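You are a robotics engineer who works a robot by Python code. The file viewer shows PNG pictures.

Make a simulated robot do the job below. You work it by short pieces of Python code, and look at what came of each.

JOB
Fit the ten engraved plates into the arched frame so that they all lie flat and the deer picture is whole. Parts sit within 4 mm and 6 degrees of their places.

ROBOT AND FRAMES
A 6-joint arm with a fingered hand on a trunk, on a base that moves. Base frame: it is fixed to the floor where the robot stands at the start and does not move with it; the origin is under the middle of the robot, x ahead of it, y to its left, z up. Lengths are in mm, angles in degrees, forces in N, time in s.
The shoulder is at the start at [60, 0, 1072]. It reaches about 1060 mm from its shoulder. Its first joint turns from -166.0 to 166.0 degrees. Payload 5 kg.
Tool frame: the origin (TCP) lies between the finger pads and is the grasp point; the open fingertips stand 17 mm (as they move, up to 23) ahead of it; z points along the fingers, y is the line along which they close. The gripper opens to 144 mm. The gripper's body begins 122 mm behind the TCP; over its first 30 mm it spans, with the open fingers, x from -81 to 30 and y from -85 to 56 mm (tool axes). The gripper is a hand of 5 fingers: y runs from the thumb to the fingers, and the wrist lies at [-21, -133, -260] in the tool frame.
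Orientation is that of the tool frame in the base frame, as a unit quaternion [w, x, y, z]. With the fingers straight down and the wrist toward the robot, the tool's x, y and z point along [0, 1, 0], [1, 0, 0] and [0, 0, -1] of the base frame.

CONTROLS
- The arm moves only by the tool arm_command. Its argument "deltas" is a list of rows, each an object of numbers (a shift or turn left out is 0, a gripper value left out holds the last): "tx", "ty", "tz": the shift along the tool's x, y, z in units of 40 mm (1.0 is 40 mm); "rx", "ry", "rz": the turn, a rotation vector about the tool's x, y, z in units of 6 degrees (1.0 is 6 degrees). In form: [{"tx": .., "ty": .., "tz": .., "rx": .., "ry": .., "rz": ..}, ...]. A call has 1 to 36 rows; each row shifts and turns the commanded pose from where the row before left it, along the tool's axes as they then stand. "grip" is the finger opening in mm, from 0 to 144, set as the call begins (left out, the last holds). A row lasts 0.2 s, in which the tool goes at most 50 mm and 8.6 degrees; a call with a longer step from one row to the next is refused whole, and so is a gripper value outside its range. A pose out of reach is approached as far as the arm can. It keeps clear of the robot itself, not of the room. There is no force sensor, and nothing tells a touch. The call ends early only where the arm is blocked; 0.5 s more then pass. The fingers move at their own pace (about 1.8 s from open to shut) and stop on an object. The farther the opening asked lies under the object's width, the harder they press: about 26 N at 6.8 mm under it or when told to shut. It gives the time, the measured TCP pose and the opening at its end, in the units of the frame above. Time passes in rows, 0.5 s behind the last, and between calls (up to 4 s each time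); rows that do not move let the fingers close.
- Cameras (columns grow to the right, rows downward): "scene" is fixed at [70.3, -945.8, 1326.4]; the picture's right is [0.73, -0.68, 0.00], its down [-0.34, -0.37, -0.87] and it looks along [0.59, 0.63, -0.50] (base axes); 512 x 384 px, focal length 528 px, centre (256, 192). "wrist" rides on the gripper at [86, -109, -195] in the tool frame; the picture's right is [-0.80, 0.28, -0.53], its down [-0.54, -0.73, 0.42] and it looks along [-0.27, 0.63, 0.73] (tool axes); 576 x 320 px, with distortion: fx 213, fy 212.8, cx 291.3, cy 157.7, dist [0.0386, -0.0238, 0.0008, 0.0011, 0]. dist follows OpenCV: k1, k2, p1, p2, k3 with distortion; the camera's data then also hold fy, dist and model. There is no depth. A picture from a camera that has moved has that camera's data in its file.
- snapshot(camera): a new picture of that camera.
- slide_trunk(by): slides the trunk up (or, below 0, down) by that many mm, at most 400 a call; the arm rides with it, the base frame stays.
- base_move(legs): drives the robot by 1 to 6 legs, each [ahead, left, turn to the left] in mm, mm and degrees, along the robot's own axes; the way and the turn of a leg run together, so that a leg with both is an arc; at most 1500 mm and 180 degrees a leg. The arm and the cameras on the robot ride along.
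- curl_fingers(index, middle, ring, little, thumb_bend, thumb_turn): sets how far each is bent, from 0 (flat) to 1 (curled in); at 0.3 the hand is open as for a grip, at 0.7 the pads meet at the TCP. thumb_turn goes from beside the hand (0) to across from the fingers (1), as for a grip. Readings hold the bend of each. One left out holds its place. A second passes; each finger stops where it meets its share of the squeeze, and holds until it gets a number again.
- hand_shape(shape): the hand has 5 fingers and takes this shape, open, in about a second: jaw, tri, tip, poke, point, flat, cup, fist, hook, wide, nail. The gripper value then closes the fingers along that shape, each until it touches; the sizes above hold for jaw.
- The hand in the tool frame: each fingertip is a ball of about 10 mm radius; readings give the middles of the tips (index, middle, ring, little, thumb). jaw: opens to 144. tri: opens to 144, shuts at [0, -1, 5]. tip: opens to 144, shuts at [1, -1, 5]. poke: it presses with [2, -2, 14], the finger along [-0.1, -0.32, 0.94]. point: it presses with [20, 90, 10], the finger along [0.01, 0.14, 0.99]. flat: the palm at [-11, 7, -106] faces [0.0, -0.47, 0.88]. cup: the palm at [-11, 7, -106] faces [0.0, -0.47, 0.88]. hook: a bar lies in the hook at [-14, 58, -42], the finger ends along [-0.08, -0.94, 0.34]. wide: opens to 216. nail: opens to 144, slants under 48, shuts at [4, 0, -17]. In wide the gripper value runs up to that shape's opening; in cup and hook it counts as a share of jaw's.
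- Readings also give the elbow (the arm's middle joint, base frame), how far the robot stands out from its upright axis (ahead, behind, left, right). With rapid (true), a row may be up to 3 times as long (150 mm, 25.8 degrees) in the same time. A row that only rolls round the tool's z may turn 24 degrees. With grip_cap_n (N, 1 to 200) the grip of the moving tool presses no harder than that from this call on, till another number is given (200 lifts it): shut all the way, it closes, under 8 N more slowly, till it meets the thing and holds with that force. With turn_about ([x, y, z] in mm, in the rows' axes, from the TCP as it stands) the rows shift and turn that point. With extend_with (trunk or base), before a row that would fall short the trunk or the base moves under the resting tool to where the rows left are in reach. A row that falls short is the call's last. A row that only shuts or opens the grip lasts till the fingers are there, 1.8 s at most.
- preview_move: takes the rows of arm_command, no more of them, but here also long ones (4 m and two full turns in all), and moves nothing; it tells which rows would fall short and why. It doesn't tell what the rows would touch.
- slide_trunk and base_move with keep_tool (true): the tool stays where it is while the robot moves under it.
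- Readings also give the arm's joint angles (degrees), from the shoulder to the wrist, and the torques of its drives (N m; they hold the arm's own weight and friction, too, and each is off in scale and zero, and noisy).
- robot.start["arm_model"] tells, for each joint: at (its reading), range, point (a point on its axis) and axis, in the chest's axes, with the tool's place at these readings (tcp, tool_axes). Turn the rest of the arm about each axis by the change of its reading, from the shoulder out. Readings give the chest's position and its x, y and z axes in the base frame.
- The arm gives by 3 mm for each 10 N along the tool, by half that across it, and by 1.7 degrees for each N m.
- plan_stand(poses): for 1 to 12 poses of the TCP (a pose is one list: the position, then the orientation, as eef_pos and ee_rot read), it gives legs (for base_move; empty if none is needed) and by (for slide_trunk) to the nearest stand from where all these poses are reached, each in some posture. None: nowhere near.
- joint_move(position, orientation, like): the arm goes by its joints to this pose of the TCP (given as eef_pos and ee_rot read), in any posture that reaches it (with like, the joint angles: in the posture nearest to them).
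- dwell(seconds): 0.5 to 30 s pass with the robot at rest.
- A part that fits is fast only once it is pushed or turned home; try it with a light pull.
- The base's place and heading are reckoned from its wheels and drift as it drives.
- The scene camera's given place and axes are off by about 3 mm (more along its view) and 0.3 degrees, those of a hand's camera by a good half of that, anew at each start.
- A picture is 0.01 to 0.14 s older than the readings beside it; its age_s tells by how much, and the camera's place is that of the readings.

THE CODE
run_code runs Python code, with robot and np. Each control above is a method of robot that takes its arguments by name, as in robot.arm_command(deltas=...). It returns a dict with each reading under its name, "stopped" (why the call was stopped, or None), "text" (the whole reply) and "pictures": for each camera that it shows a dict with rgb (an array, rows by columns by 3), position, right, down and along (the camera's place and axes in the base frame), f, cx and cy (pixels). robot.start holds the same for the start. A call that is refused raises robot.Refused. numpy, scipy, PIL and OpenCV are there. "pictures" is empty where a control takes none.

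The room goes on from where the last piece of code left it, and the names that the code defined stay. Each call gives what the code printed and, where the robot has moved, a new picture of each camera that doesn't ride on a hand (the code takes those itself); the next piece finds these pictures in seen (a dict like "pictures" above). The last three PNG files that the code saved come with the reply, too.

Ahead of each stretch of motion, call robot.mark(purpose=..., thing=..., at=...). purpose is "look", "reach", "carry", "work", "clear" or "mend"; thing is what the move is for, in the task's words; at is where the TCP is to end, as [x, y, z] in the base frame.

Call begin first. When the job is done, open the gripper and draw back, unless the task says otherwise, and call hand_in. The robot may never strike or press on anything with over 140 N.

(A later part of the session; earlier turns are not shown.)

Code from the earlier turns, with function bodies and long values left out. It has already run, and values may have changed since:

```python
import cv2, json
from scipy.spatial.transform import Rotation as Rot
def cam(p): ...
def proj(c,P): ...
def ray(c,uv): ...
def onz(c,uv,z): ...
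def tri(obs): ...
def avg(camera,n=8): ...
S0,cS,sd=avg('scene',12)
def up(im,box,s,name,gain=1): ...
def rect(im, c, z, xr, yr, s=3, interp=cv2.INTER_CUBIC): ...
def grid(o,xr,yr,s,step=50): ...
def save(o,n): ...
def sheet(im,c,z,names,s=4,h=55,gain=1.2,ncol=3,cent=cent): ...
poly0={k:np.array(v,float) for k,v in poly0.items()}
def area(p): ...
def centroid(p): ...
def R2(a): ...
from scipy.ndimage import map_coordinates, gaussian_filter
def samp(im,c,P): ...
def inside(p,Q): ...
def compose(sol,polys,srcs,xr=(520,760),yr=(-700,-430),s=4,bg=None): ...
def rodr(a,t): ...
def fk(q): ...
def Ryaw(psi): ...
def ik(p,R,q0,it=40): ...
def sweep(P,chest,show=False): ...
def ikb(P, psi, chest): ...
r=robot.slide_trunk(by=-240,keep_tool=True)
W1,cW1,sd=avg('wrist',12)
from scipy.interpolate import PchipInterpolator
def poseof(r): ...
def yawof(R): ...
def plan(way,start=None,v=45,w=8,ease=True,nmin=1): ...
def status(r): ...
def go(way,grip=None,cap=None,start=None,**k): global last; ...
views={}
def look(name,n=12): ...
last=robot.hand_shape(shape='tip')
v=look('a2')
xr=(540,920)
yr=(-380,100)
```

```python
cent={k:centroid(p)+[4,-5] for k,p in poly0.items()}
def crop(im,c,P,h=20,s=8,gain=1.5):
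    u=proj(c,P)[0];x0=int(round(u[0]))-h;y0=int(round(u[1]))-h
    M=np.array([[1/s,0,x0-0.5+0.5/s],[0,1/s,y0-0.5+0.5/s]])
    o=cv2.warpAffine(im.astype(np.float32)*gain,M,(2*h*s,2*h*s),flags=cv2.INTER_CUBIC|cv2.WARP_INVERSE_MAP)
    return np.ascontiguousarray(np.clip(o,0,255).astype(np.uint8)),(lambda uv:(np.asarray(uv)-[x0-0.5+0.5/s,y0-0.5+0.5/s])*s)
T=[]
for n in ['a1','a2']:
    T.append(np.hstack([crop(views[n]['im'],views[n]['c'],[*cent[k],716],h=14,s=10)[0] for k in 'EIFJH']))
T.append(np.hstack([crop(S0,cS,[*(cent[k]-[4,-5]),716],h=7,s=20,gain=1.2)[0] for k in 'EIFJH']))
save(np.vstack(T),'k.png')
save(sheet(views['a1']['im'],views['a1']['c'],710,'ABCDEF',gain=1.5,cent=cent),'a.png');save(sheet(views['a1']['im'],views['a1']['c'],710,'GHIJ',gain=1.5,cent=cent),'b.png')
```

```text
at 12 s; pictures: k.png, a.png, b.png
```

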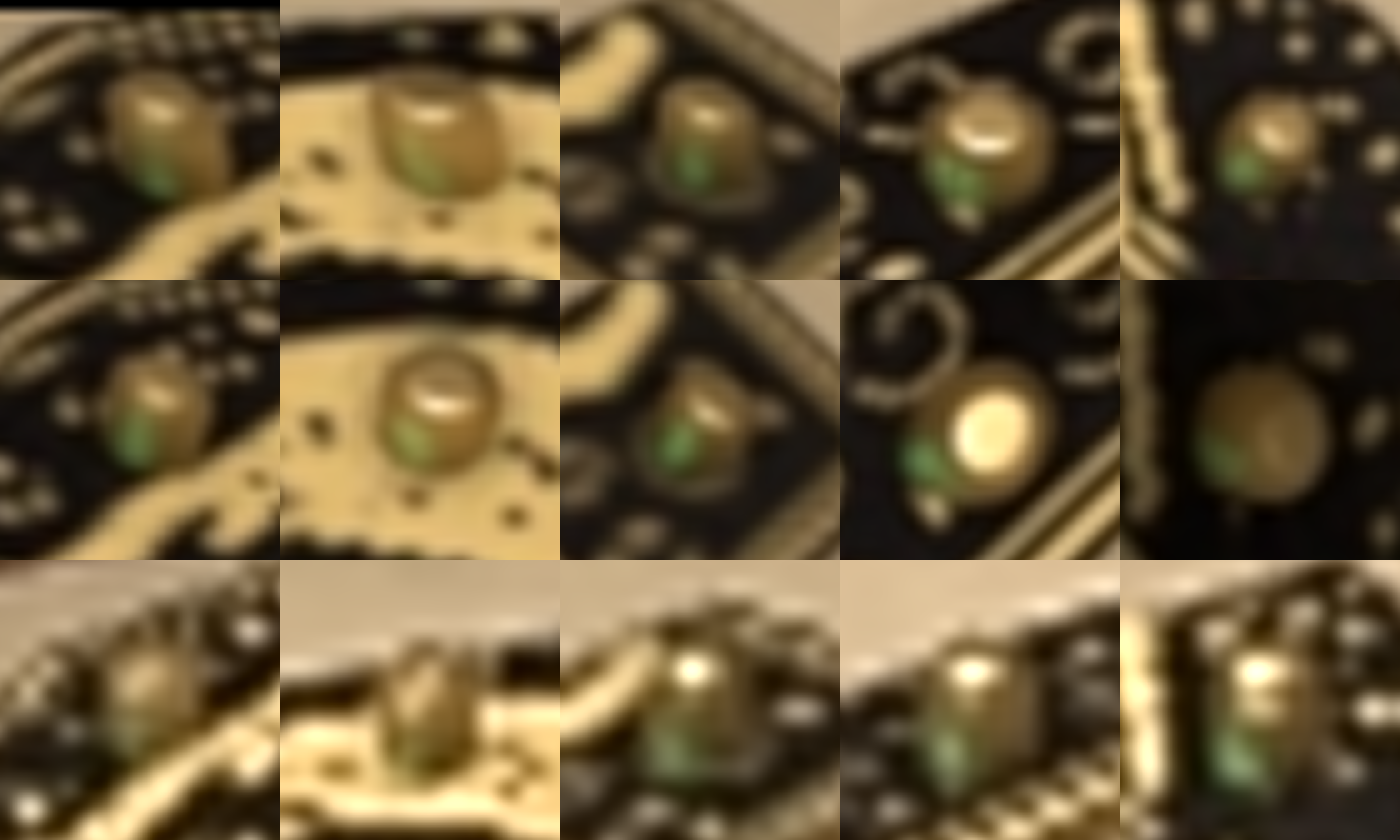

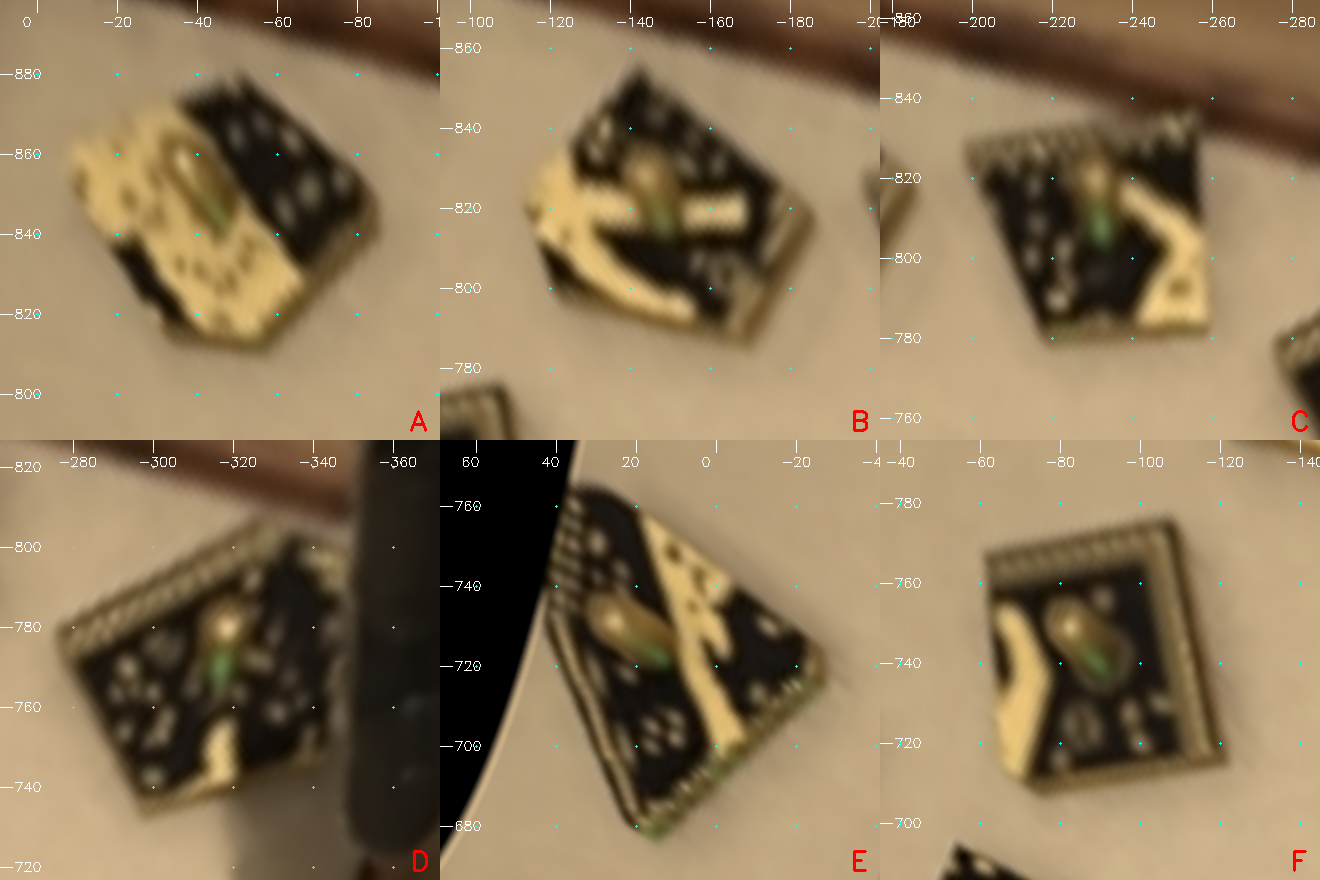

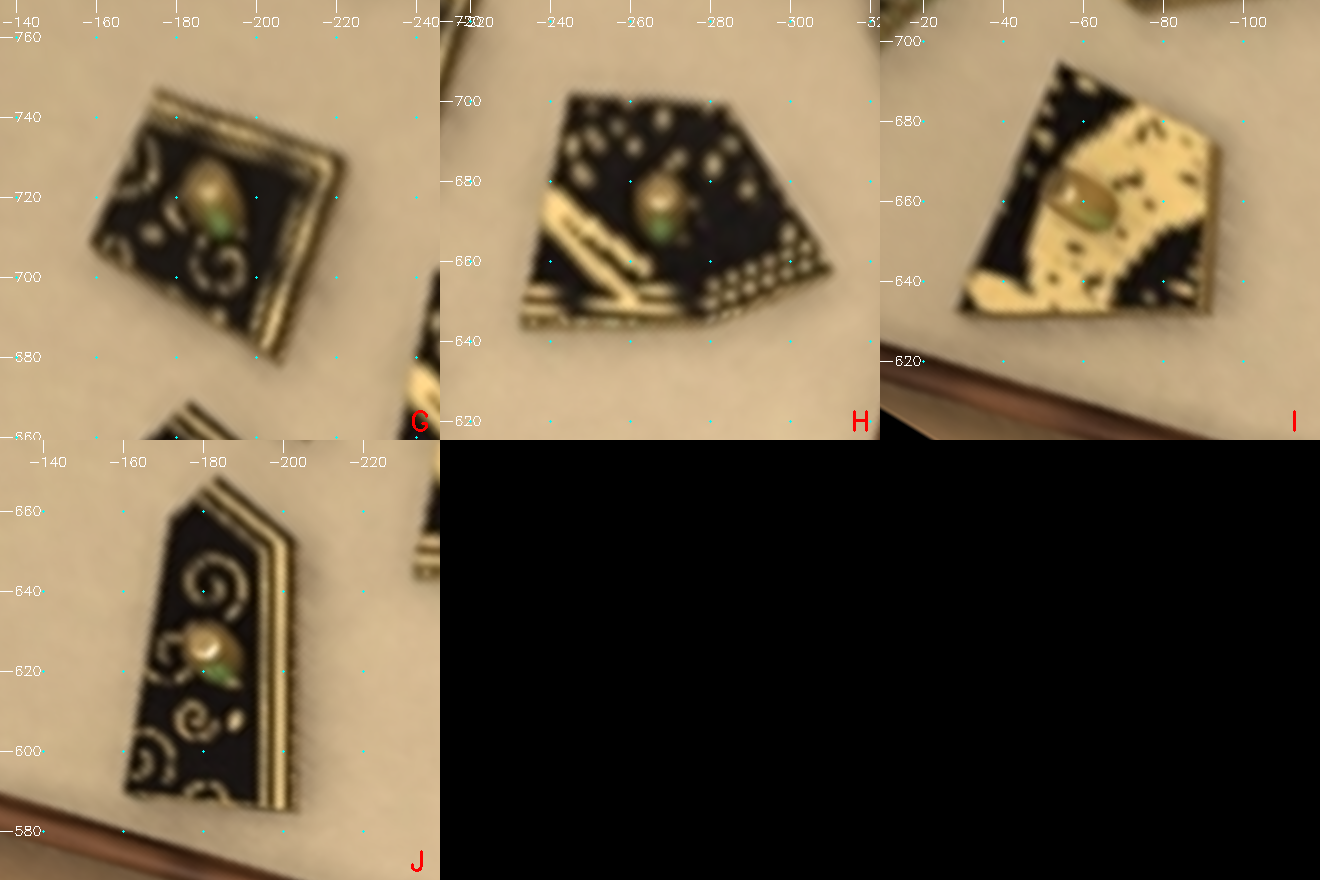

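```python
from scipy.optimize import least_squares
poly=dict(A=[(881,-50),(848,-84),(814,-54),(818,-33),(862,-7)],
B=[(855,-142),(819,-184),(789,-167),(799,-123),(822,-114)],
C=[(829,-198),(837,-256),(783,-259),(782,-218)],
D=[(779,-275),(808,-328),(797,-353),(748,-342),(736,-297)],
E=[(767,43),(763,25),(719,-26),(679,19),(731,42)],
F=[(768,-61),(777,-108),(717,-119),(711,-68)],
G=[(748,-174),(730,-221),(679,-204),(708,-158)],
H=[(702,-244),(699,-284),(658,-310),(645,-280),(644,-232)],
I=[(695,-54),(674,-93),(633,-90),(632,-28)],
J=[(669,-183),(652,-203),(585,-202),(589,-160),(658,-171)])
poly={k:np.array(v,float) for k,v in poly.items()}
def gray(im): return im[...,:2].mean(-1)
def tocam(v,he=np.zeros(6)):
    # wrist camera with mount correction he (mm, deg; tool axes)
    c=dict(v['c']);R=v['R'];c['C']=c['C']+R@he[:3];c['R']=c['R']@(R@Rot.from_rotvec(np.radians(he[3:])).as_matrix()@R.T).T;return c
def plpts(p,step=1.,margin=1.5):
    lo=p.min(0)-5;hi=p.max(0)+5;X,Y=np.meshgrid(np.arange(lo[0],hi[0],step),np.arange(lo[1],hi[1],step));Q=np.c_[X.ravel(),Y.ravel()]
    return Q[inside(p,Q)>margin]
def knobmask(Q,kn,z,c,rad=9,h=15):
    d=np.r_[kn,z+h]-c['C'];top=(c['C']+d*(z-c['C'][2])/d[2])[:2];e=top-kn;t=np.clip((Q-kn)@e/(e@e+1e-9),0,1)
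    return np.linalg.norm(Q-kn-t[:,None]*e,axis=1)>rad
def ncc(a,b): a=a-a.mean();b=b-b.mean();return a@b/np.sqrt((a@a)*(b@b))
def P3(Q,z): return np.c_[Q,np.full(len(Q),z)]
g1=gaussian_filter(gray(views['a1']['im']),0.6);g2=gaussian_filter(gray(views['a2']['im']),0.6);gS=gaussian_filter(gray(S0),0.4)
def align(k,ga,ca,gb,cb,z,x0=(0,0)):
    Q=plpts(poly[k],1,-1 if k in'GJ' else 1.5);kn=centroid(poly[k]);Q=Q[knobmask(Q,kn,z,ca)&knobmask(Q,kn,z,cb)]
    u=proj(ca,P3(Q,z));Q=Q[u[:,1]>1];a=samp(ga,ca,P3(Q,z));a=(a-a.mean())/a.std()
    def f(x):
        b=samp(gb,cb,P3(Q+x,z));return (b-b.mean())/b.std()-a
    s=least_squares(f,np.array(x0,float)+0.01,diff_step=None,x_scale=1,jac='3-point');return s.x,1-np.mean(s.fun**2)/2,Q.mean(0)
c1=views['a1']['c'];c2=views['a2']['c']
for z in (708,710,712):
    print(z,[(k,np.round(align(k,g1,c1,g2,c2,z)[0],2).tolist(),round(align(k,g1,c1,g2,c2,z)[1],2)) for k in 'AEFIJ'])
for k in poly: print(k,[np.round(x,2) for x in align(k,g1,c1,gS,cS,710,(-4,5))])
```

```text
708 [('A', [-1.06, -1.33], np.float32(1.0)), ('E', [-0.86, -1.1], np.float32(1.0)), ('F', [-0.85, -1.24], np.float32(1.0)), ('I', [-0.9, -1.1], np.float32(1.0)), ('J', [-0.65, -1.12], np.float32(0.92))]
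710 [('A', [-1.0, -0.6], np.float32(1.0)), ('E', [-0.67, -0.38], np.float32(1.0)), ('F', [-0.7, -0.46], np.float32(1.0)), ('I', [-0.62, -0.33], np.float32(1.0)), ('J', [-0.3, -0.21], np.float32(0.91))]
712 [('A', [-0.92, 0.12], np.float32(1.0)), ('E', [-0.44, 0.34], np.float32(1.0)), ('F', [-0.53, 0.34], np.float32(1.0)), ('I', [-0.34, 0.44], np.float32(1.0)), ('J', [0.04, 0.68], np.float32(0.9))]
A [array([-5.8 ,  7.67]), np.float32(0.98), array([844.48, -48.82])]
B [array([-4.38,  7.34]), np.float32(0.94), array([ 814.88, -150.56])]
C [array([-3.66,  7.51]), np.float32(0.95), array([ 804.79, -235.77])]
D [array([-2.24,  7.38]), np.float32(0.88), array([ 769.47, -317.9 ])]
E [array([-5.8 ,  6.38]), np.float32(0.94), array([721.23,  10.89])]
F [array([-5.01,  6.4 ]), np.float32(0.97), array([739.85, -92.7 ])]
G [array([-4.1 ,  6.44]), np.float32(0.93), array([ 712.78, -192.75])]
H [array([-3.11,  6.64]), np.float32(0.96), array([ 668.19, -269.6 ])]
I [array([-5.44,  6.05]), np.float32(0.97), array([656.43, -65.68])]
J [array([-4.53,  5.71]), np.float32(0.89), array([ 621.42, -185.02])]
at 12 s; pictures: none, as the robot has not moved
```

```python
def circ(P,r,n=40):
    t=np.linspace(0,2*np.pi,n);return np.c_[P[0]+r*np.cos(t),P[1]+r*np.sin(t),np.full(n,P[2])]
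def ball(c,P,r):
    d=P-c['C'];d/=np.linalg.norm(d);a=np.cross(d,[0,0,1]);a/=np.linalg.norm(a);b=np.cross(d,a);t=np.linspace(0,2*np.pi,40)
    return P+r*(np.outer(np.cos(t),a)+np.outer(np.sin(t),b))
def draw(o,f,c,P,col=(255,0,0),closed=True): cv2.polylines(o,[np.round(f(proj(c,P))*16).astype(np.int32)],closed,col,1,cv2.LINE_AA,4)
T=[]
for n in ['a1','a2']:
    v=views[n];o,f=crop(v['im'],v['c'],v['p']+[0,0,-5],h=45,s=7,gain=2.2)
    for i in (0,4): draw(o,f,v['c'],ball(v['c'],v['p']+v['R']@v['tips'][i],10),(0,255,255))
    T.append(o)
save(np.hstack(T),'t.png')
T=[]
for n in ['a1','a2']:
    row=[]
    for k in 'EIFJG':
        v=views[n];o,f=crop(v['im'],v['c'],[*cent[k],716],h=14,s=10);kn=centroid(poly[k])+[-0.5,0.3]
        draw(o,f,v['c'],circ([*kn,711],6.5));draw(o,f,v['c'],circ([*kn,725],6.5),(0,255,255));row.append(o)
    T.append(np.hstack(row))
row=[]
for k in 'EIFJG':
    kn=centroid(poly[k])+[-4.8,6.4];o,f=crop(S0,cS,[*kn,716],h=7,s=20,gain=1.2)
    draw(o,f,cS,circ([*kn,710],6.5));draw(o,f,cS,circ([*kn,724],6.5),(0,255,255));row.append(o)
T.append(np.hstack(row));save(np.vstack(T),'k.png')
```

```text
at 12 s; pictures: t.png, k.png
```

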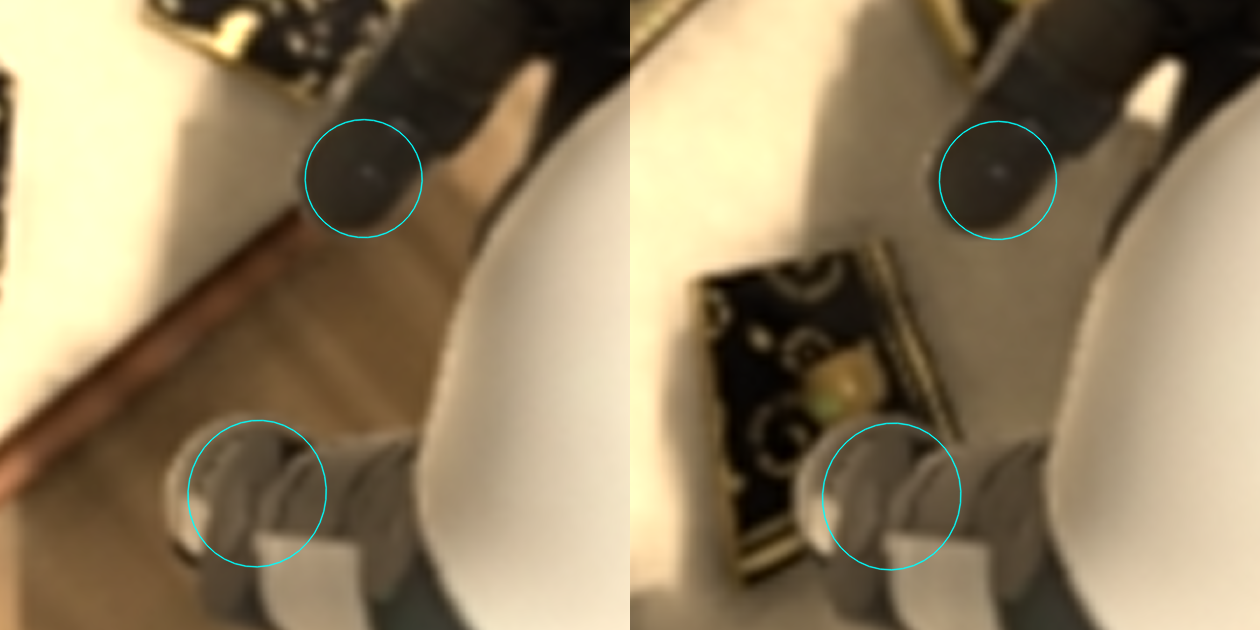

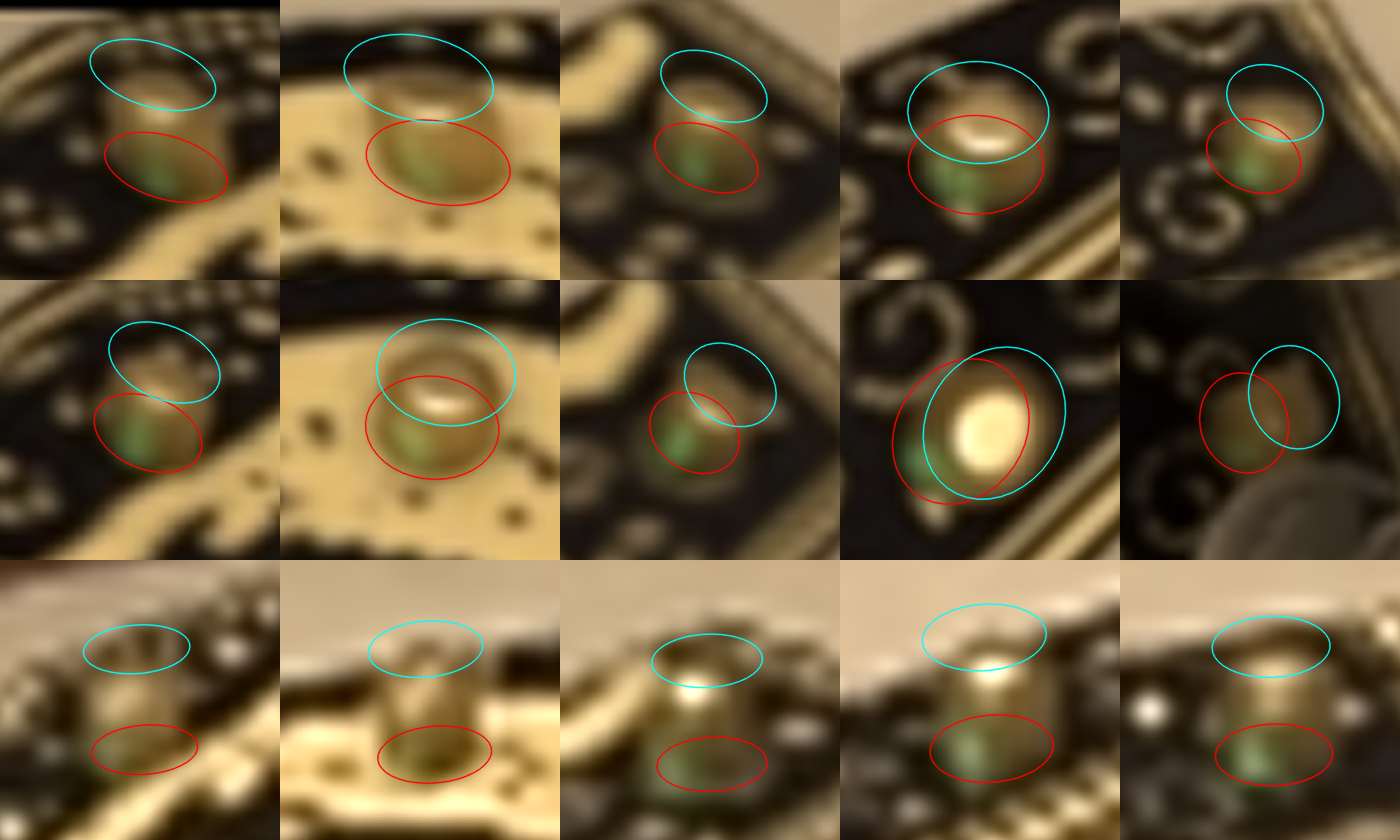

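```python
ZT=711.;TH=3.
def normals(p):
    s=np.sign(area(p));e=np.roll(p,-1,0)-p;return -s*np.c_[-e[:,1],e[:,0]]/np.linalg.norm(e,axis=1)[:,None]
from scipy.ndimage import spline_filter
def handmask(im):
    m=np.zeros(im.shape[:2],np.uint8)
    for pl in ([(700,465),(715,430),(770,360),(850,270),(900,235),(1440,470),(1440,800),(1130,800),(990,580),(800,675),(740,650),(665,620),(650,570),(680,538),(745,545),(765,480),(735,485),(712,485)],):
        cv2.fillPoly(m,[np.round(np.array(pl)/2.5).astype(np.int32)],1)
    return m
HM=handmask(views['a1']['im'])
def edgeobs(im,c,p,z,th=TH,mask=HM,rng_=2.0):
    g=im@np.array([.25,.45,.3]);gs=spline_filter(g);N=normals(p);obs=[]
    for i in range(len(p)):
        a,b=p[i],p[(i+1)%len(p)];L=np.linalg.norm(b-a);near=(c['C'][:2]-a)@N[i]>0;zz=z-th if near else z
        for t in np.arange(4,L-3.9,2.):
            q=a+(b-a)*t/L;u=proj(c,[[*q,zz],[*(q+(b-a)/L),zz],[*(q+N[i]),zz]]);d=u[1]-u[0];n=np.array([-d[1],d[0]])/np.linalg.norm(d)
            if n@(u[2]-u[0])<0:n=-n
            sc=n@(u[2]-u[0]);s=np.arange(-4,4.01,0.1);U=u[0]+np.outer(s,n)
            if U.min()<1 or U[:,0].max()>g.shape[1]-2 or U[:,1].max()>g.shape[0]-2:continue
            if mask is not None and mask[U[:,1].astype(int),U[:,0].astype(int)].any():continue
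            pr=np.mean([map_coordinates(gs,[U[:,1]+k*n[0],U[:,0]-k*n[1]],prefilter=False) for k in(-0.7,0,0.7)],0);gr=np.gradient(pr,s)
            ok=np.abs(s)<rng_;j=np.argmax(np.where(ok,gr,-1e9))
            if abs(s[j])>rng_-0.15:continue
            out_=pr[min(j+20,len(s)-1)];con=gr[j]/max(out_,1)
            if con<0.12:continue
            obs.append((i,*(u[0]+s[j]*n),near,con,sc,pr[max(j-15,0)]/out_))
    return np.array(obs)
def fitpoly(p,VV,z,th=TH,verbose=False):
    O=[(c,edgeobs(im,c,p,z,th)) for im,c in VV];O=[(c,o) for c,o in O if len(o)];n=len(p)
    pts_=[]
    for vi,(c,o) in enumerate(O):
        Q=np.where(o[:,3:4]>0,onz(c,o[:,1:3],z-th),onz(c,o[:,1:3],z))[:,:2];pts_.append(np.c_[o[:,0],Q,o[:,4]*o[:,5],o[:,3],np.full(len(o),vi)])
    A=np.vstack(pts_);ii=A[:,0].astype(int)
    def f(x):
        q=x.reshape(-1,2);N=normals(q);return np.r_[((A[:,1:3]-q[ii])*N[ii]).sum(1)*A[:,3]/0.3,(x-p.ravel())*0.1]
    s=least_squares(f,p.ravel(),loss='soft_l1',f_scale=0.3);q=s.x.reshape(-1,2)
    if verbose:
        N=normals(q);rr=((A[:,1:3]-q[ii])*N[ii]).sum(1)
        for i in range(n):print('   e',i,[(vi,'n' if A[m,4][0] else 'f',int(m.sum()),round(np.median(rr[m]),2),round(rr[m].std(),2)) for vi in range(len(O)) for m in [(ii==i)&(A[:,5]==vi)] if m.any()])
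    return q
c2b=dict(c2);c2b['C']=c2['C']+[0.55,0.05,0]
VV=[(views['a1']['im'],c1),(views['a2']['im'],c2b)]
for k in poly:
    q=fitpoly(poly[k],VV,ZT);print(k);q=fitpoly(q,VV,ZT,verbose=True);poly[k]=q;print(np.round(q,1).tolist(),np.round(centroid(q),1),round(abs(area(q))))
def showp(v,c,names,polys,z,h=36,s=6,gain=1.6,ncol=3):
    T=[]
    for k in names:
        o,f=crop(v,c,[*centroid(polys[k]),z],h=h,s=s,gain=gain);draw(o,f,c,P3(polys[k],z));draw(o,f,c,circ([*centroid(polys[k]),z],6),(0,255,255));T.append(o)
    while len(T)%ncol:T.append(np.zeros_like(T[0]))
    return np.vstack([np.hstack(T[i:i+ncol]) for i in range(0,len(T),ncol)])
save(showp(views['a1']['im'],c1,'ABCDFG',poly,ZT,h=28,s=8),'a.png');save(showp(views['a1']['im'],c1,'EHIJ',poly,ZT,h=48,s=6,ncol=2),'b.png')
```

```text
A
   e 0 [(0, 'f', 17, np.float64(0.12), np.float64(0.19)), (1, 'f', 17, np.float64(-0.12), np.float64(0.43))]
   e 1 [(0, 'n', 19, np.float64(1.25), np.float64(2.05)), (1, 'n', 20, np.float64(-0.26), np.float64(1.57))]
   e 2 [(0, 'n', 7, np.float64(-0.16), np.float64(0.12)), (1, 'n', 7, np.float64(0.22), np.float64(0.13))]
   e 3 [(0, 'n', 13, np.float64(0.04), np.float64(0.63)), (1, 'n', 13, np.float64(-0.22), np.float64(0.53))]
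   e 4 [(0, 'f', 7, np.float64(0.3), np.float64(0.56)), (1, 'f', 7, np.float64(-0.22), np.float64(0.23))]
[[877.3, -53.2], [852.4, -83.2], [811.2, -57.5], [813.8, -36.2], [859.4, 2.3]] [845.8 -43.6] 3247
B
   e 0 [(0, 'f', 25, np.float64(0.01), np.float64(0.3))]
   e 1 [(0, 'n', 14, np.float64(-0.04), np.float64(0.16))]
   e 2 [(0, 'n', 18, np.float64(0.13), np.float64(1.16)), (1, 'n', 4, np.float64(0.19), np.float64(2.1))]
   e 3 [(0, 'f', 9, np.float64(0.0), np.float64(0.31)), (1, 'n', 10, np.float64(0.05), np.float64(0.37))]
   e 4 [(0, 'f', 14, np.float64(0.23), np.float64(1.77)), (1, 'f', 12, np.float64(-0.22), np.float64(0.83))]
[[853.4, -142.1], [818.8, -186.3], [786.9, -169.7], [797.1, -122.6], [820.8, -112.8]] [ 816.9 -148.7] 2921
C
   e 0 [(0, 'f', 17, np.float64(0.02), np.float64(1.14))]
   e 1 [(0, 'n', 12, np.float64(-0.02), np.float64(0.26))]
   e 2 [(0, 'n', 19, np.float64(0.22), np.float64(1.86))]
   e 3 [(0, 'n', 19, np.float64(0.04), np.float64(0.46))]
[[828.5, -197.7], [836.2, -255.8], [780.9, -259.1], [787.5, -215.2]] [ 809.6 -232.9] 2463
D
   e 0 [(0, 'f', 25, np.float64(0.0), np.float64(0.18))]
   e 1 [(0, 'f', 5, np.float64(0.31), np.float64(1.71)), (1, 'f', 9, np.float64(-0.03), np.float64(1.01))]
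   e 2 [(1, 'f', 21, np.float64(0.04), np.float64(0.58))]
   e 3 [(0, 'n', 14, np.float64(-0.41), np.float64(0.78)), (1, 'n', 16, np.float64(0.72), np.float64(0.76))]
   e 4 [(0, 'n', 20, np.float64(0.01), np.float64(0.46))]
[[778.8, -275.3], [805.2, -323.7], [797.1, -352.2], [749.9, -341.8], [738.5, -295.8]] [ 772.3 -316.2] 3333
E
   e 0 [(1, 'f', 5, np.float64(0.02), np.float64(0.11))]
   e 1 [(0, 'n', 16, np.float64(-0.25), np.float64(0.42)), (1, 'f', 17, np.float64(0.01), np.float64(0.87))]
   e 2 [(0, 'n', 27, np.float64(0.37), np.float64(0.2)), (1, 'n', 26, np.float64(-0.29), np.float64(0.14))]
   e 3 [(0, 'f', 22, np.float64(0.01), np.float64(0.13)), (1, 'f', 25, np.float64(0.01), np.float64(0.1))]
   e 4 [(1, 'f', 15, np.float64(0.02), np.float64(0.1))]
[[765.4, 42.0], [763.3, 24.7], [716.5, -25.2], [674.7, 19.5], [729.2, 42.0]] [722.6  15.1] 3255
F
   e 0 [(0, 'f', 20, np.float64(0.2), np.float64(0.08)), (1, 'f', 20, np.float64(-0.2), np.float64(0.09))]
   e 1 [(0, 'n', 25, np.float64(-0.6), np.float64(0.21)), (1, 'n', 25, np.float64(0.17), np.float64(0.07))]
   e 2 [(0, 'n', 14, np.float64(-0.46), np.float64(0.26)), (1, 'n', 20, np.float64(0.15), np.float64(0.15))]
   e 3 [(0, 'f', 15, np.float64(0.13), np.float64(0.28)), (1, 'f', 15, np.float64(-0.04), np.float64(0.23))]
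[[766.5, -61.5], [775.9, -108.4], [720.2, -119.4], [710.8, -67.2]] [742.9 -89.3] 2841
G
   e 0 [(0, 'f', 21, np.float64(0.06), np.float64(0.17)), (1, 'f', 15, np.float64(-0.15), np.float64(0.26))]
   e 1 [(0, 'n', 23, np.float64(-0.04), np.float64(0.38)), (1, 'f', 3, np.float64(0.16), np.float64(0.05))]
   e 2 [(0, 'n', 22, np.float64(1.99), np.float64(1.18)), (1, 'n', 20, np.float64(-0.16), np.float64(0.31))]
   e 3 [(0, 'f', 17, np.float64(0.21), np.float64(0.32)), (1, 'f', 16, np.float64(-0.08), np.float64(0.27))]
[[746.1, -176.1], [730.0, -222.7], [681.4, -205.7], [709.0, -159.1]] [ 715.9 -191.6] 2368
H
   e 0 [(0, 'f', 16, np.float64(-0.01), np.float64(0.43)), (1, 'f', 13, np.float64(-0.11), np.float64(0.5))]
   e 1 [(0, 'f', 20, np.float64(0.15), np.float64(0.37)), (1, 'f', 15, np.float64(-0.13), np.float64(0.46))]
   e 2 [(0, 'n', 15, np.float64(0.02), np.float64(0.25))]
   e 3 [(0, 'n', 16, np.float64(-0.5), np.float64(1.11)), (1, 'n', 17, np.float64(0.05), np.float64(0.3))]
   e 4 [(0, 'f', 20, np.float64(0.45), np.float64(0.25)), (1, 'n', 17, np.float64(-0.3), np.float64(0.52))]
[[701.1, -245.7], [698.2, -284.4], [658.4, -310.2], [645.3, -275.5], [646.3, -233.0]] [ 670.9 -268. ] 3067
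I
   e 0 [(0, 'f', 13, np.float64(0.13), np.float64(0.67)), (1, 'f', 14, np.float64(-0.06), np.float64(0.56))]
   e 1 [(0, 'n', 16, np.float64(0.21), np.float64(0.11)), (1, 'n', 11, np.float64(-0.35), np.float64(0.42))]
   e 2 [(0, 'n', 27, np.float64(0.18), np.float64(0.84)), (1, 'n', 27, np.float64(0.14), np.float64(0.69))]
   e 3 [(0, 'f', 31, np.float64(-0.01), np.float64(0.6)), (1, 'f', 32, np.float64(0.03), np.float64(0.55))]
[[695.2, -55.1], [672.1, -93.5], [634.9, -90.9], [629.9, -28.1]] [657.2 -64. ] 2729
J
   e 0 [(0, 'f', 9, np.float64(0.1), np.float64(0.13)), (1, 'f', 9, np.float64(-0.02), np.float64(0.06))]
   e 1 [(0, 'n', 30, np.float64(-0.25), np.float64(0.11)), (1, 'f', 30, np.float64(0.11), np.float64(0.09))]
   e 2 [(0, 'n', 17, np.float64(-0.22), np.float64(0.85)), (1, 'n', 17, np.float64(0.02), np.float64(0.1))]
   e 3 [(0, 'f', 30, np.float64(-0.01), np.float64(0.16)), (1, 'n', 29, np.float64(-0.01), np.float64(0.27))]
   e 4 [(0, 'f', 5, np.float64(-0.03), np.float64(0.17)), (1, 'f', 5, np.float64(-0.01), np.float64(0.05))]
[[668.7, -183.3], [653.5, -202.7], [586.3, -201.9], [590.3, -160.7], [657.0, -171.8]] [ 623.2 -184.2] 2635
at 12 s; pictures: a.png, b.png
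```

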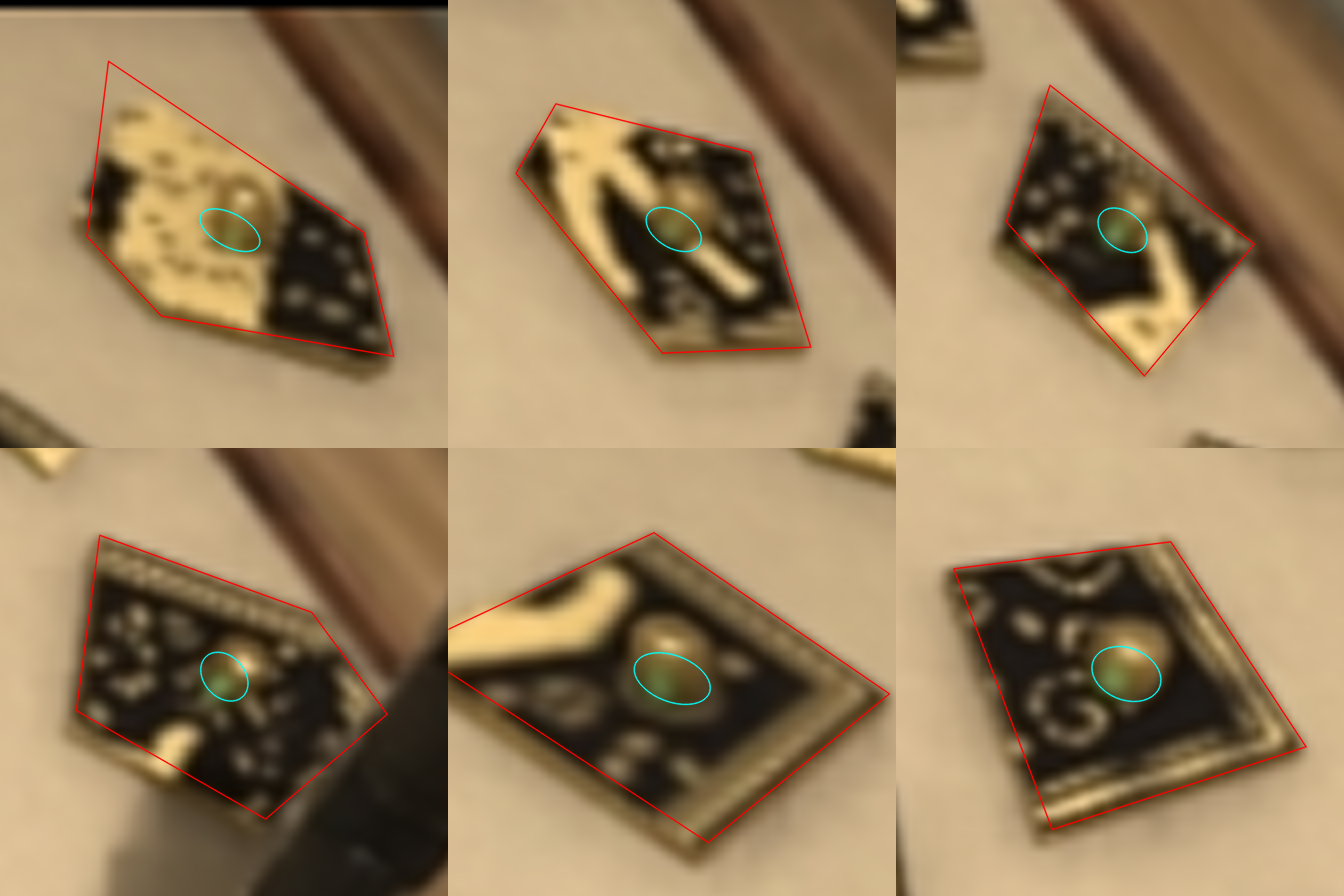

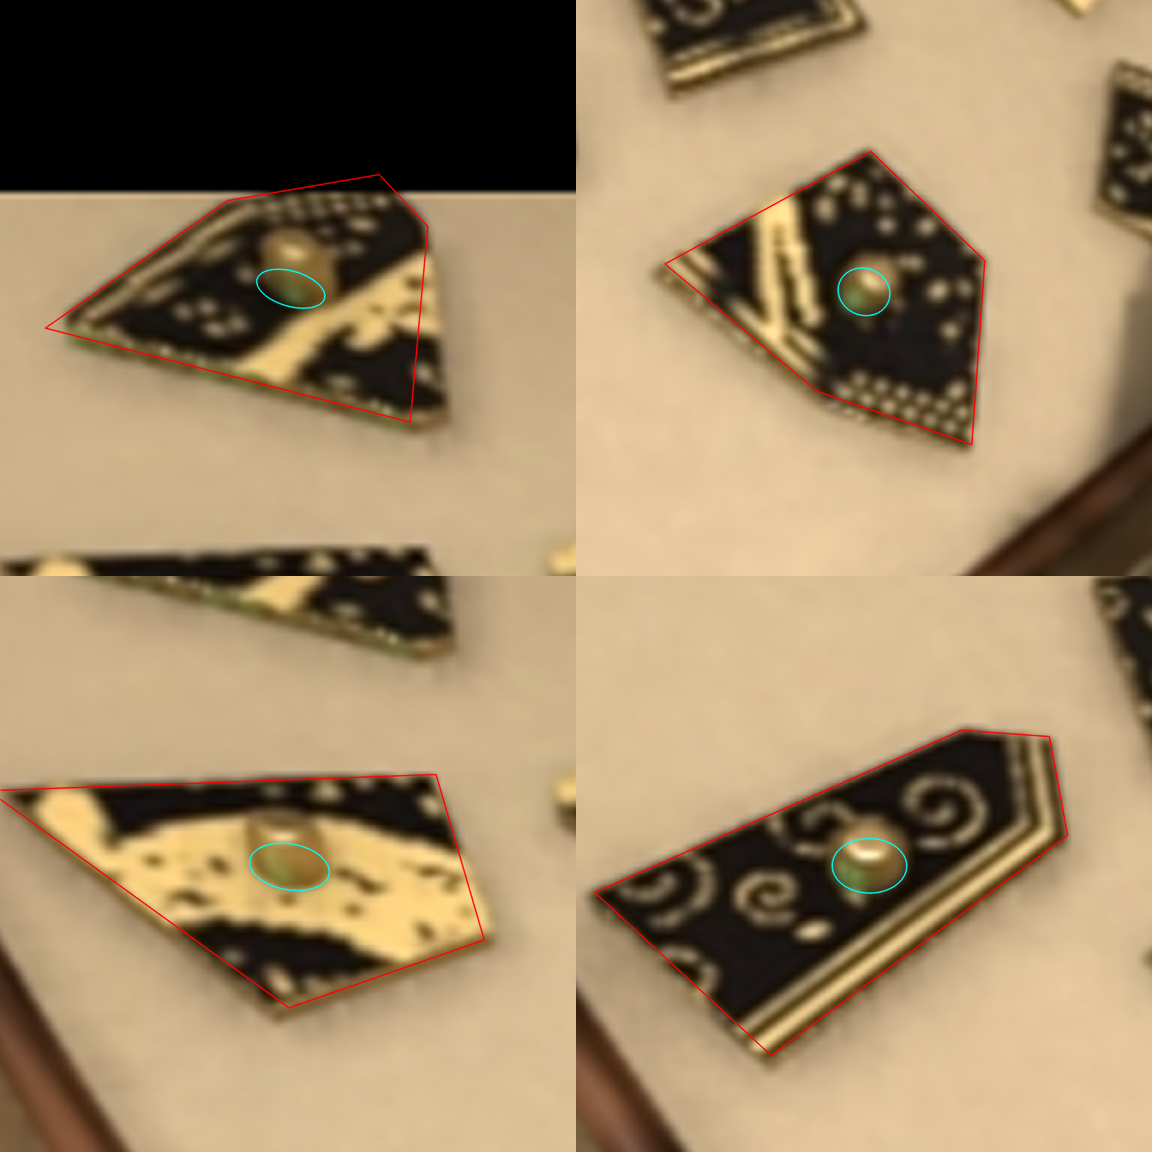

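```python
TILT=-3.
Ryaw0=Ryaw
def Ryaw(psi): return Ryaw0(psi)@Rot.from_rotvec([np.radians(TILT),0,0]).as_matrix()
GP=np.array([0.4,-0.8,5.0])
def tcpfor(P,psi): return (*(np.array(P,float)-Ryaw(psi)@GP),psi)
def tipsw(r): p,R=poseof(r);return p+np.array(r['fingertips'])[[0,4]]@R.T
kn=np.array([714.8,-191.4])
go([tcpfor([*kn,742],25),tcpfor([*kn,722.0],25)],grip=28,v=20)
print(last['fingertips'],tipsw(last))
v=look('g0');o,f=crop(v['im'],v['c'],v['p']+[0,0,-10],h=45,s=9,gain=3)
for P in tipsw(last): draw(o,f,v['c'],ball(v['c'],P,10),(0,255,255))
draw(o,f,v['c'],circ([*kn,ZT],6));draw(o,f,v['c'],circ([*kn,ZT+11],6));draw(o,f,v['c'],P3(poly['G']-[.55,.05],ZT))
S,_,_=avg('scene',4);o2,f2=crop(S,cS,[711,-185,722],h=22,s=18,gain=1.6)
save(np.hstack([o[:792],o2]),'t.png')
```

```text
t 13.4 pos [ 714.7 -192.5  728.5] yaw 24.91 tilt [2.77 1.36] w 26.6 stop None q [2.6, 10.9, 0.0, 112.2, 34.6, 30.6, -68.9] chest 833.8
[[-0.3, 22.5, 5.9], [-11.8, -4.6, -66.5], [-35.6, -10.3, -79.3], [-52.3, -10.9, -88.7], [0.3, -25.7, 4.4]] [[ 735.48927258 -183.1704126   723.81865994]
 [ 691.51015989 -202.93122246  722.72410928]]
at 13 s; pictures: scene, t.png
```

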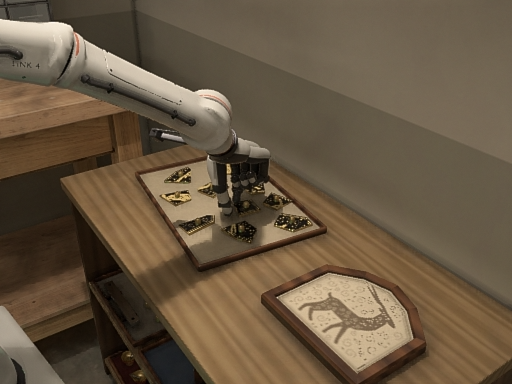

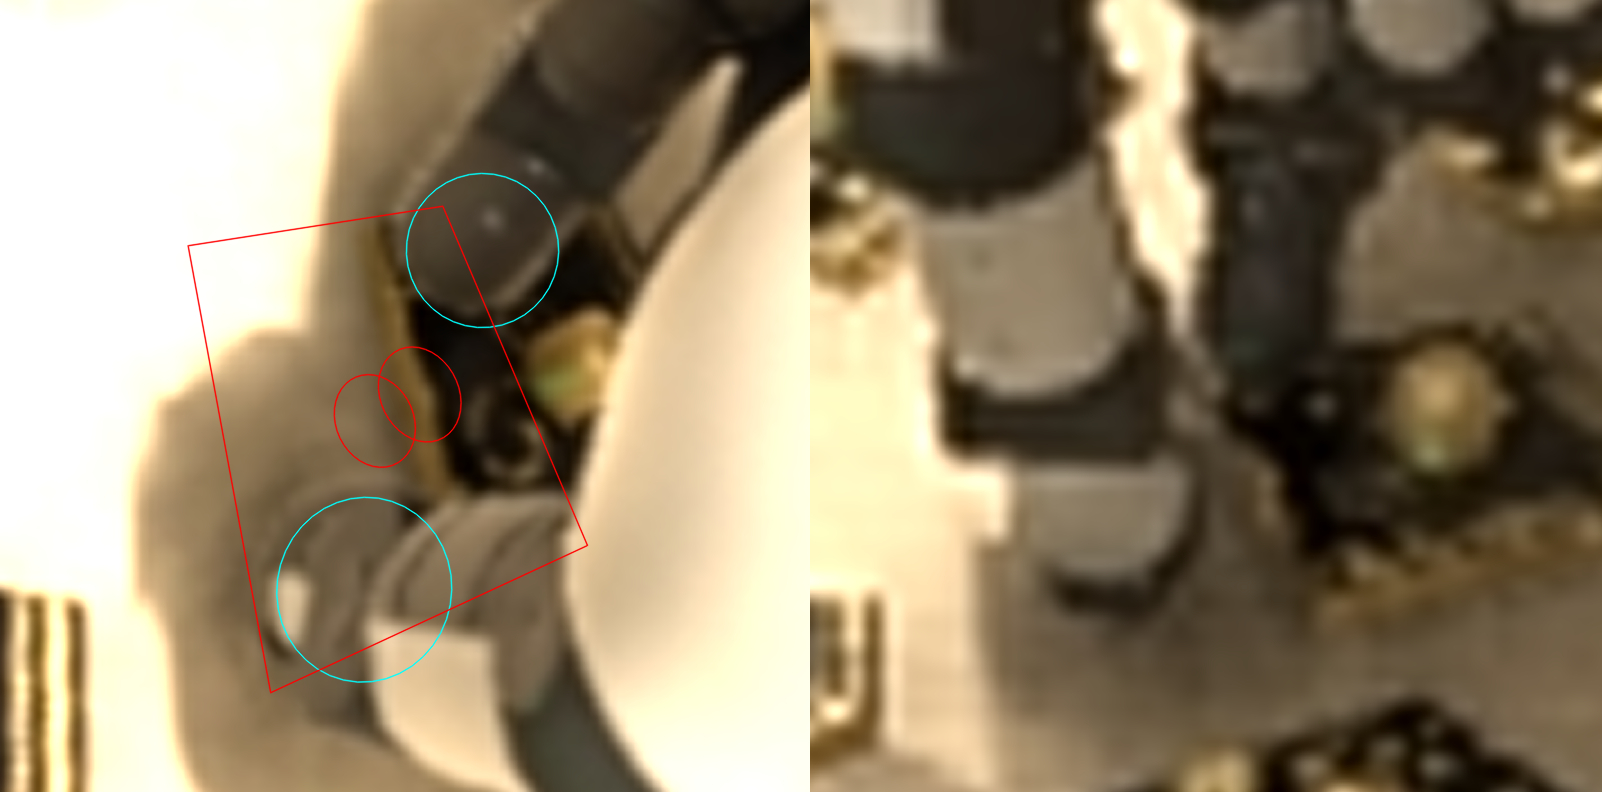

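```python
print(last['text'])
xr=(600,820);yr=(-330,-80)
A_=grid(rect(v['im']*2.2,v['c'],711,xr,yr,3),xr,yr,3);B_=grid(rect(views['a2']['im']*2.2,c2,711,xr,yr,3),xr,yr,3)
save(np.hstack([B_,A_]),'r1.png')
up(np.hstack([S0[160:260,180:300],S[160:260,180:300]]),(0,0,240,100),6,'s.png',1.4)
up(v['im'],(0,0,576,320),2.5,'w.png',1.8)
print(v['c'],v['p'],v['R'])
for row in plan([tcpfor([*kn,742],25),tcpfor([*kn,722.0],25)],start=(views['a2']['p'],views['a2']['R']),v=20):print({k:round(x,3) for k,x in row.items()})
```

```text
time: 13.4
eef_pos: [714.7, -192.5, 728.5]
ee_rot: [0.014, 0.538, 0.843, 0.023]
width: 26.6
shape: tip
bend: [0.62, 0.93, 0.95, 0.96, 0.62, 1.0]
fingertips: [[-0.3, 22.5, 5.9], [-11.8, -4.6, -66.5], [-35.6, -10.3, -79.3], [-52.3, -10.9, -88.7], [0.3, -25.7, 4.4]]
joint angles: [2.6, 10.9, 0.0, 112.2, 34.6, 30.6, -68.9]
joint torques: [-0.78, -22.22, 0.98, -13.17, 0.9, -0.7, 0.03]
elbow: [224.4, -256.4, 1171.3]
joints allow a turn about the tool's z of: [10.0, -100.0]
trunk travel left (down, up): [-241.0, 349.0]
robot x, y, heading: [59.7, -252.0, -0.1]
stands out: [720.0, 319.0, 319.0, 319.0]
chest position: [60.6, -250.1, 833.8]
chest axes: [[1.0, -0.002, -0.0008], [0.002, 1.0, -0.0004], [0.0008, 0.0004, 1.0]]
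{'R': array([[ 0.56638595, -0.6151143 ,  0.54849007],
       [-0.40747369, -0.78750246, -0.4623906 ],
       [ 0.71636035,  0.03839627, -0.69667322]]), 'C': array([ 571. , -164.3,  917.4]), 'K': array([[213. ,   0. , 291.3],
       [  0. , 212.8, 157.7],
       [  0. ,   0. ,   1. ]]), 'D': array([ 0.0386, -0.0238,  0.0008,  0.0011,  0.    ])} [ 714.7 -192.5  728.5] [[-0.42119346  0.90568315  0.04831248]
 [ 0.9069701   0.42052801  0.02369462]
 [ 0.00114306  0.05379799 -0.99855119]]
{'tx': -0.069, 'ty': 0.047, 'tz': 0.168, 'rx': -0.128, 'ry': -0.004, 'rz': -0.007}
{'tx': -0.089, 'ty': 0.056, 'tz': 0.359, 'rx': -0.128, 'ry': -0.004, 'rz': -0.009}
{'tx': -0.003, 'ty': -0.008, 'tz': 0.376, 'rx': -0.128, 'ry': -0.004, 'rz': -0.0}
{'tx': -0.0, 'ty': -0.007, 'tz': 0.188, 'rx': -0.128, 'ry': -0.004, 'rz': -0.0}
at 13 s; pictures: r1.png, s.png, w.png
```

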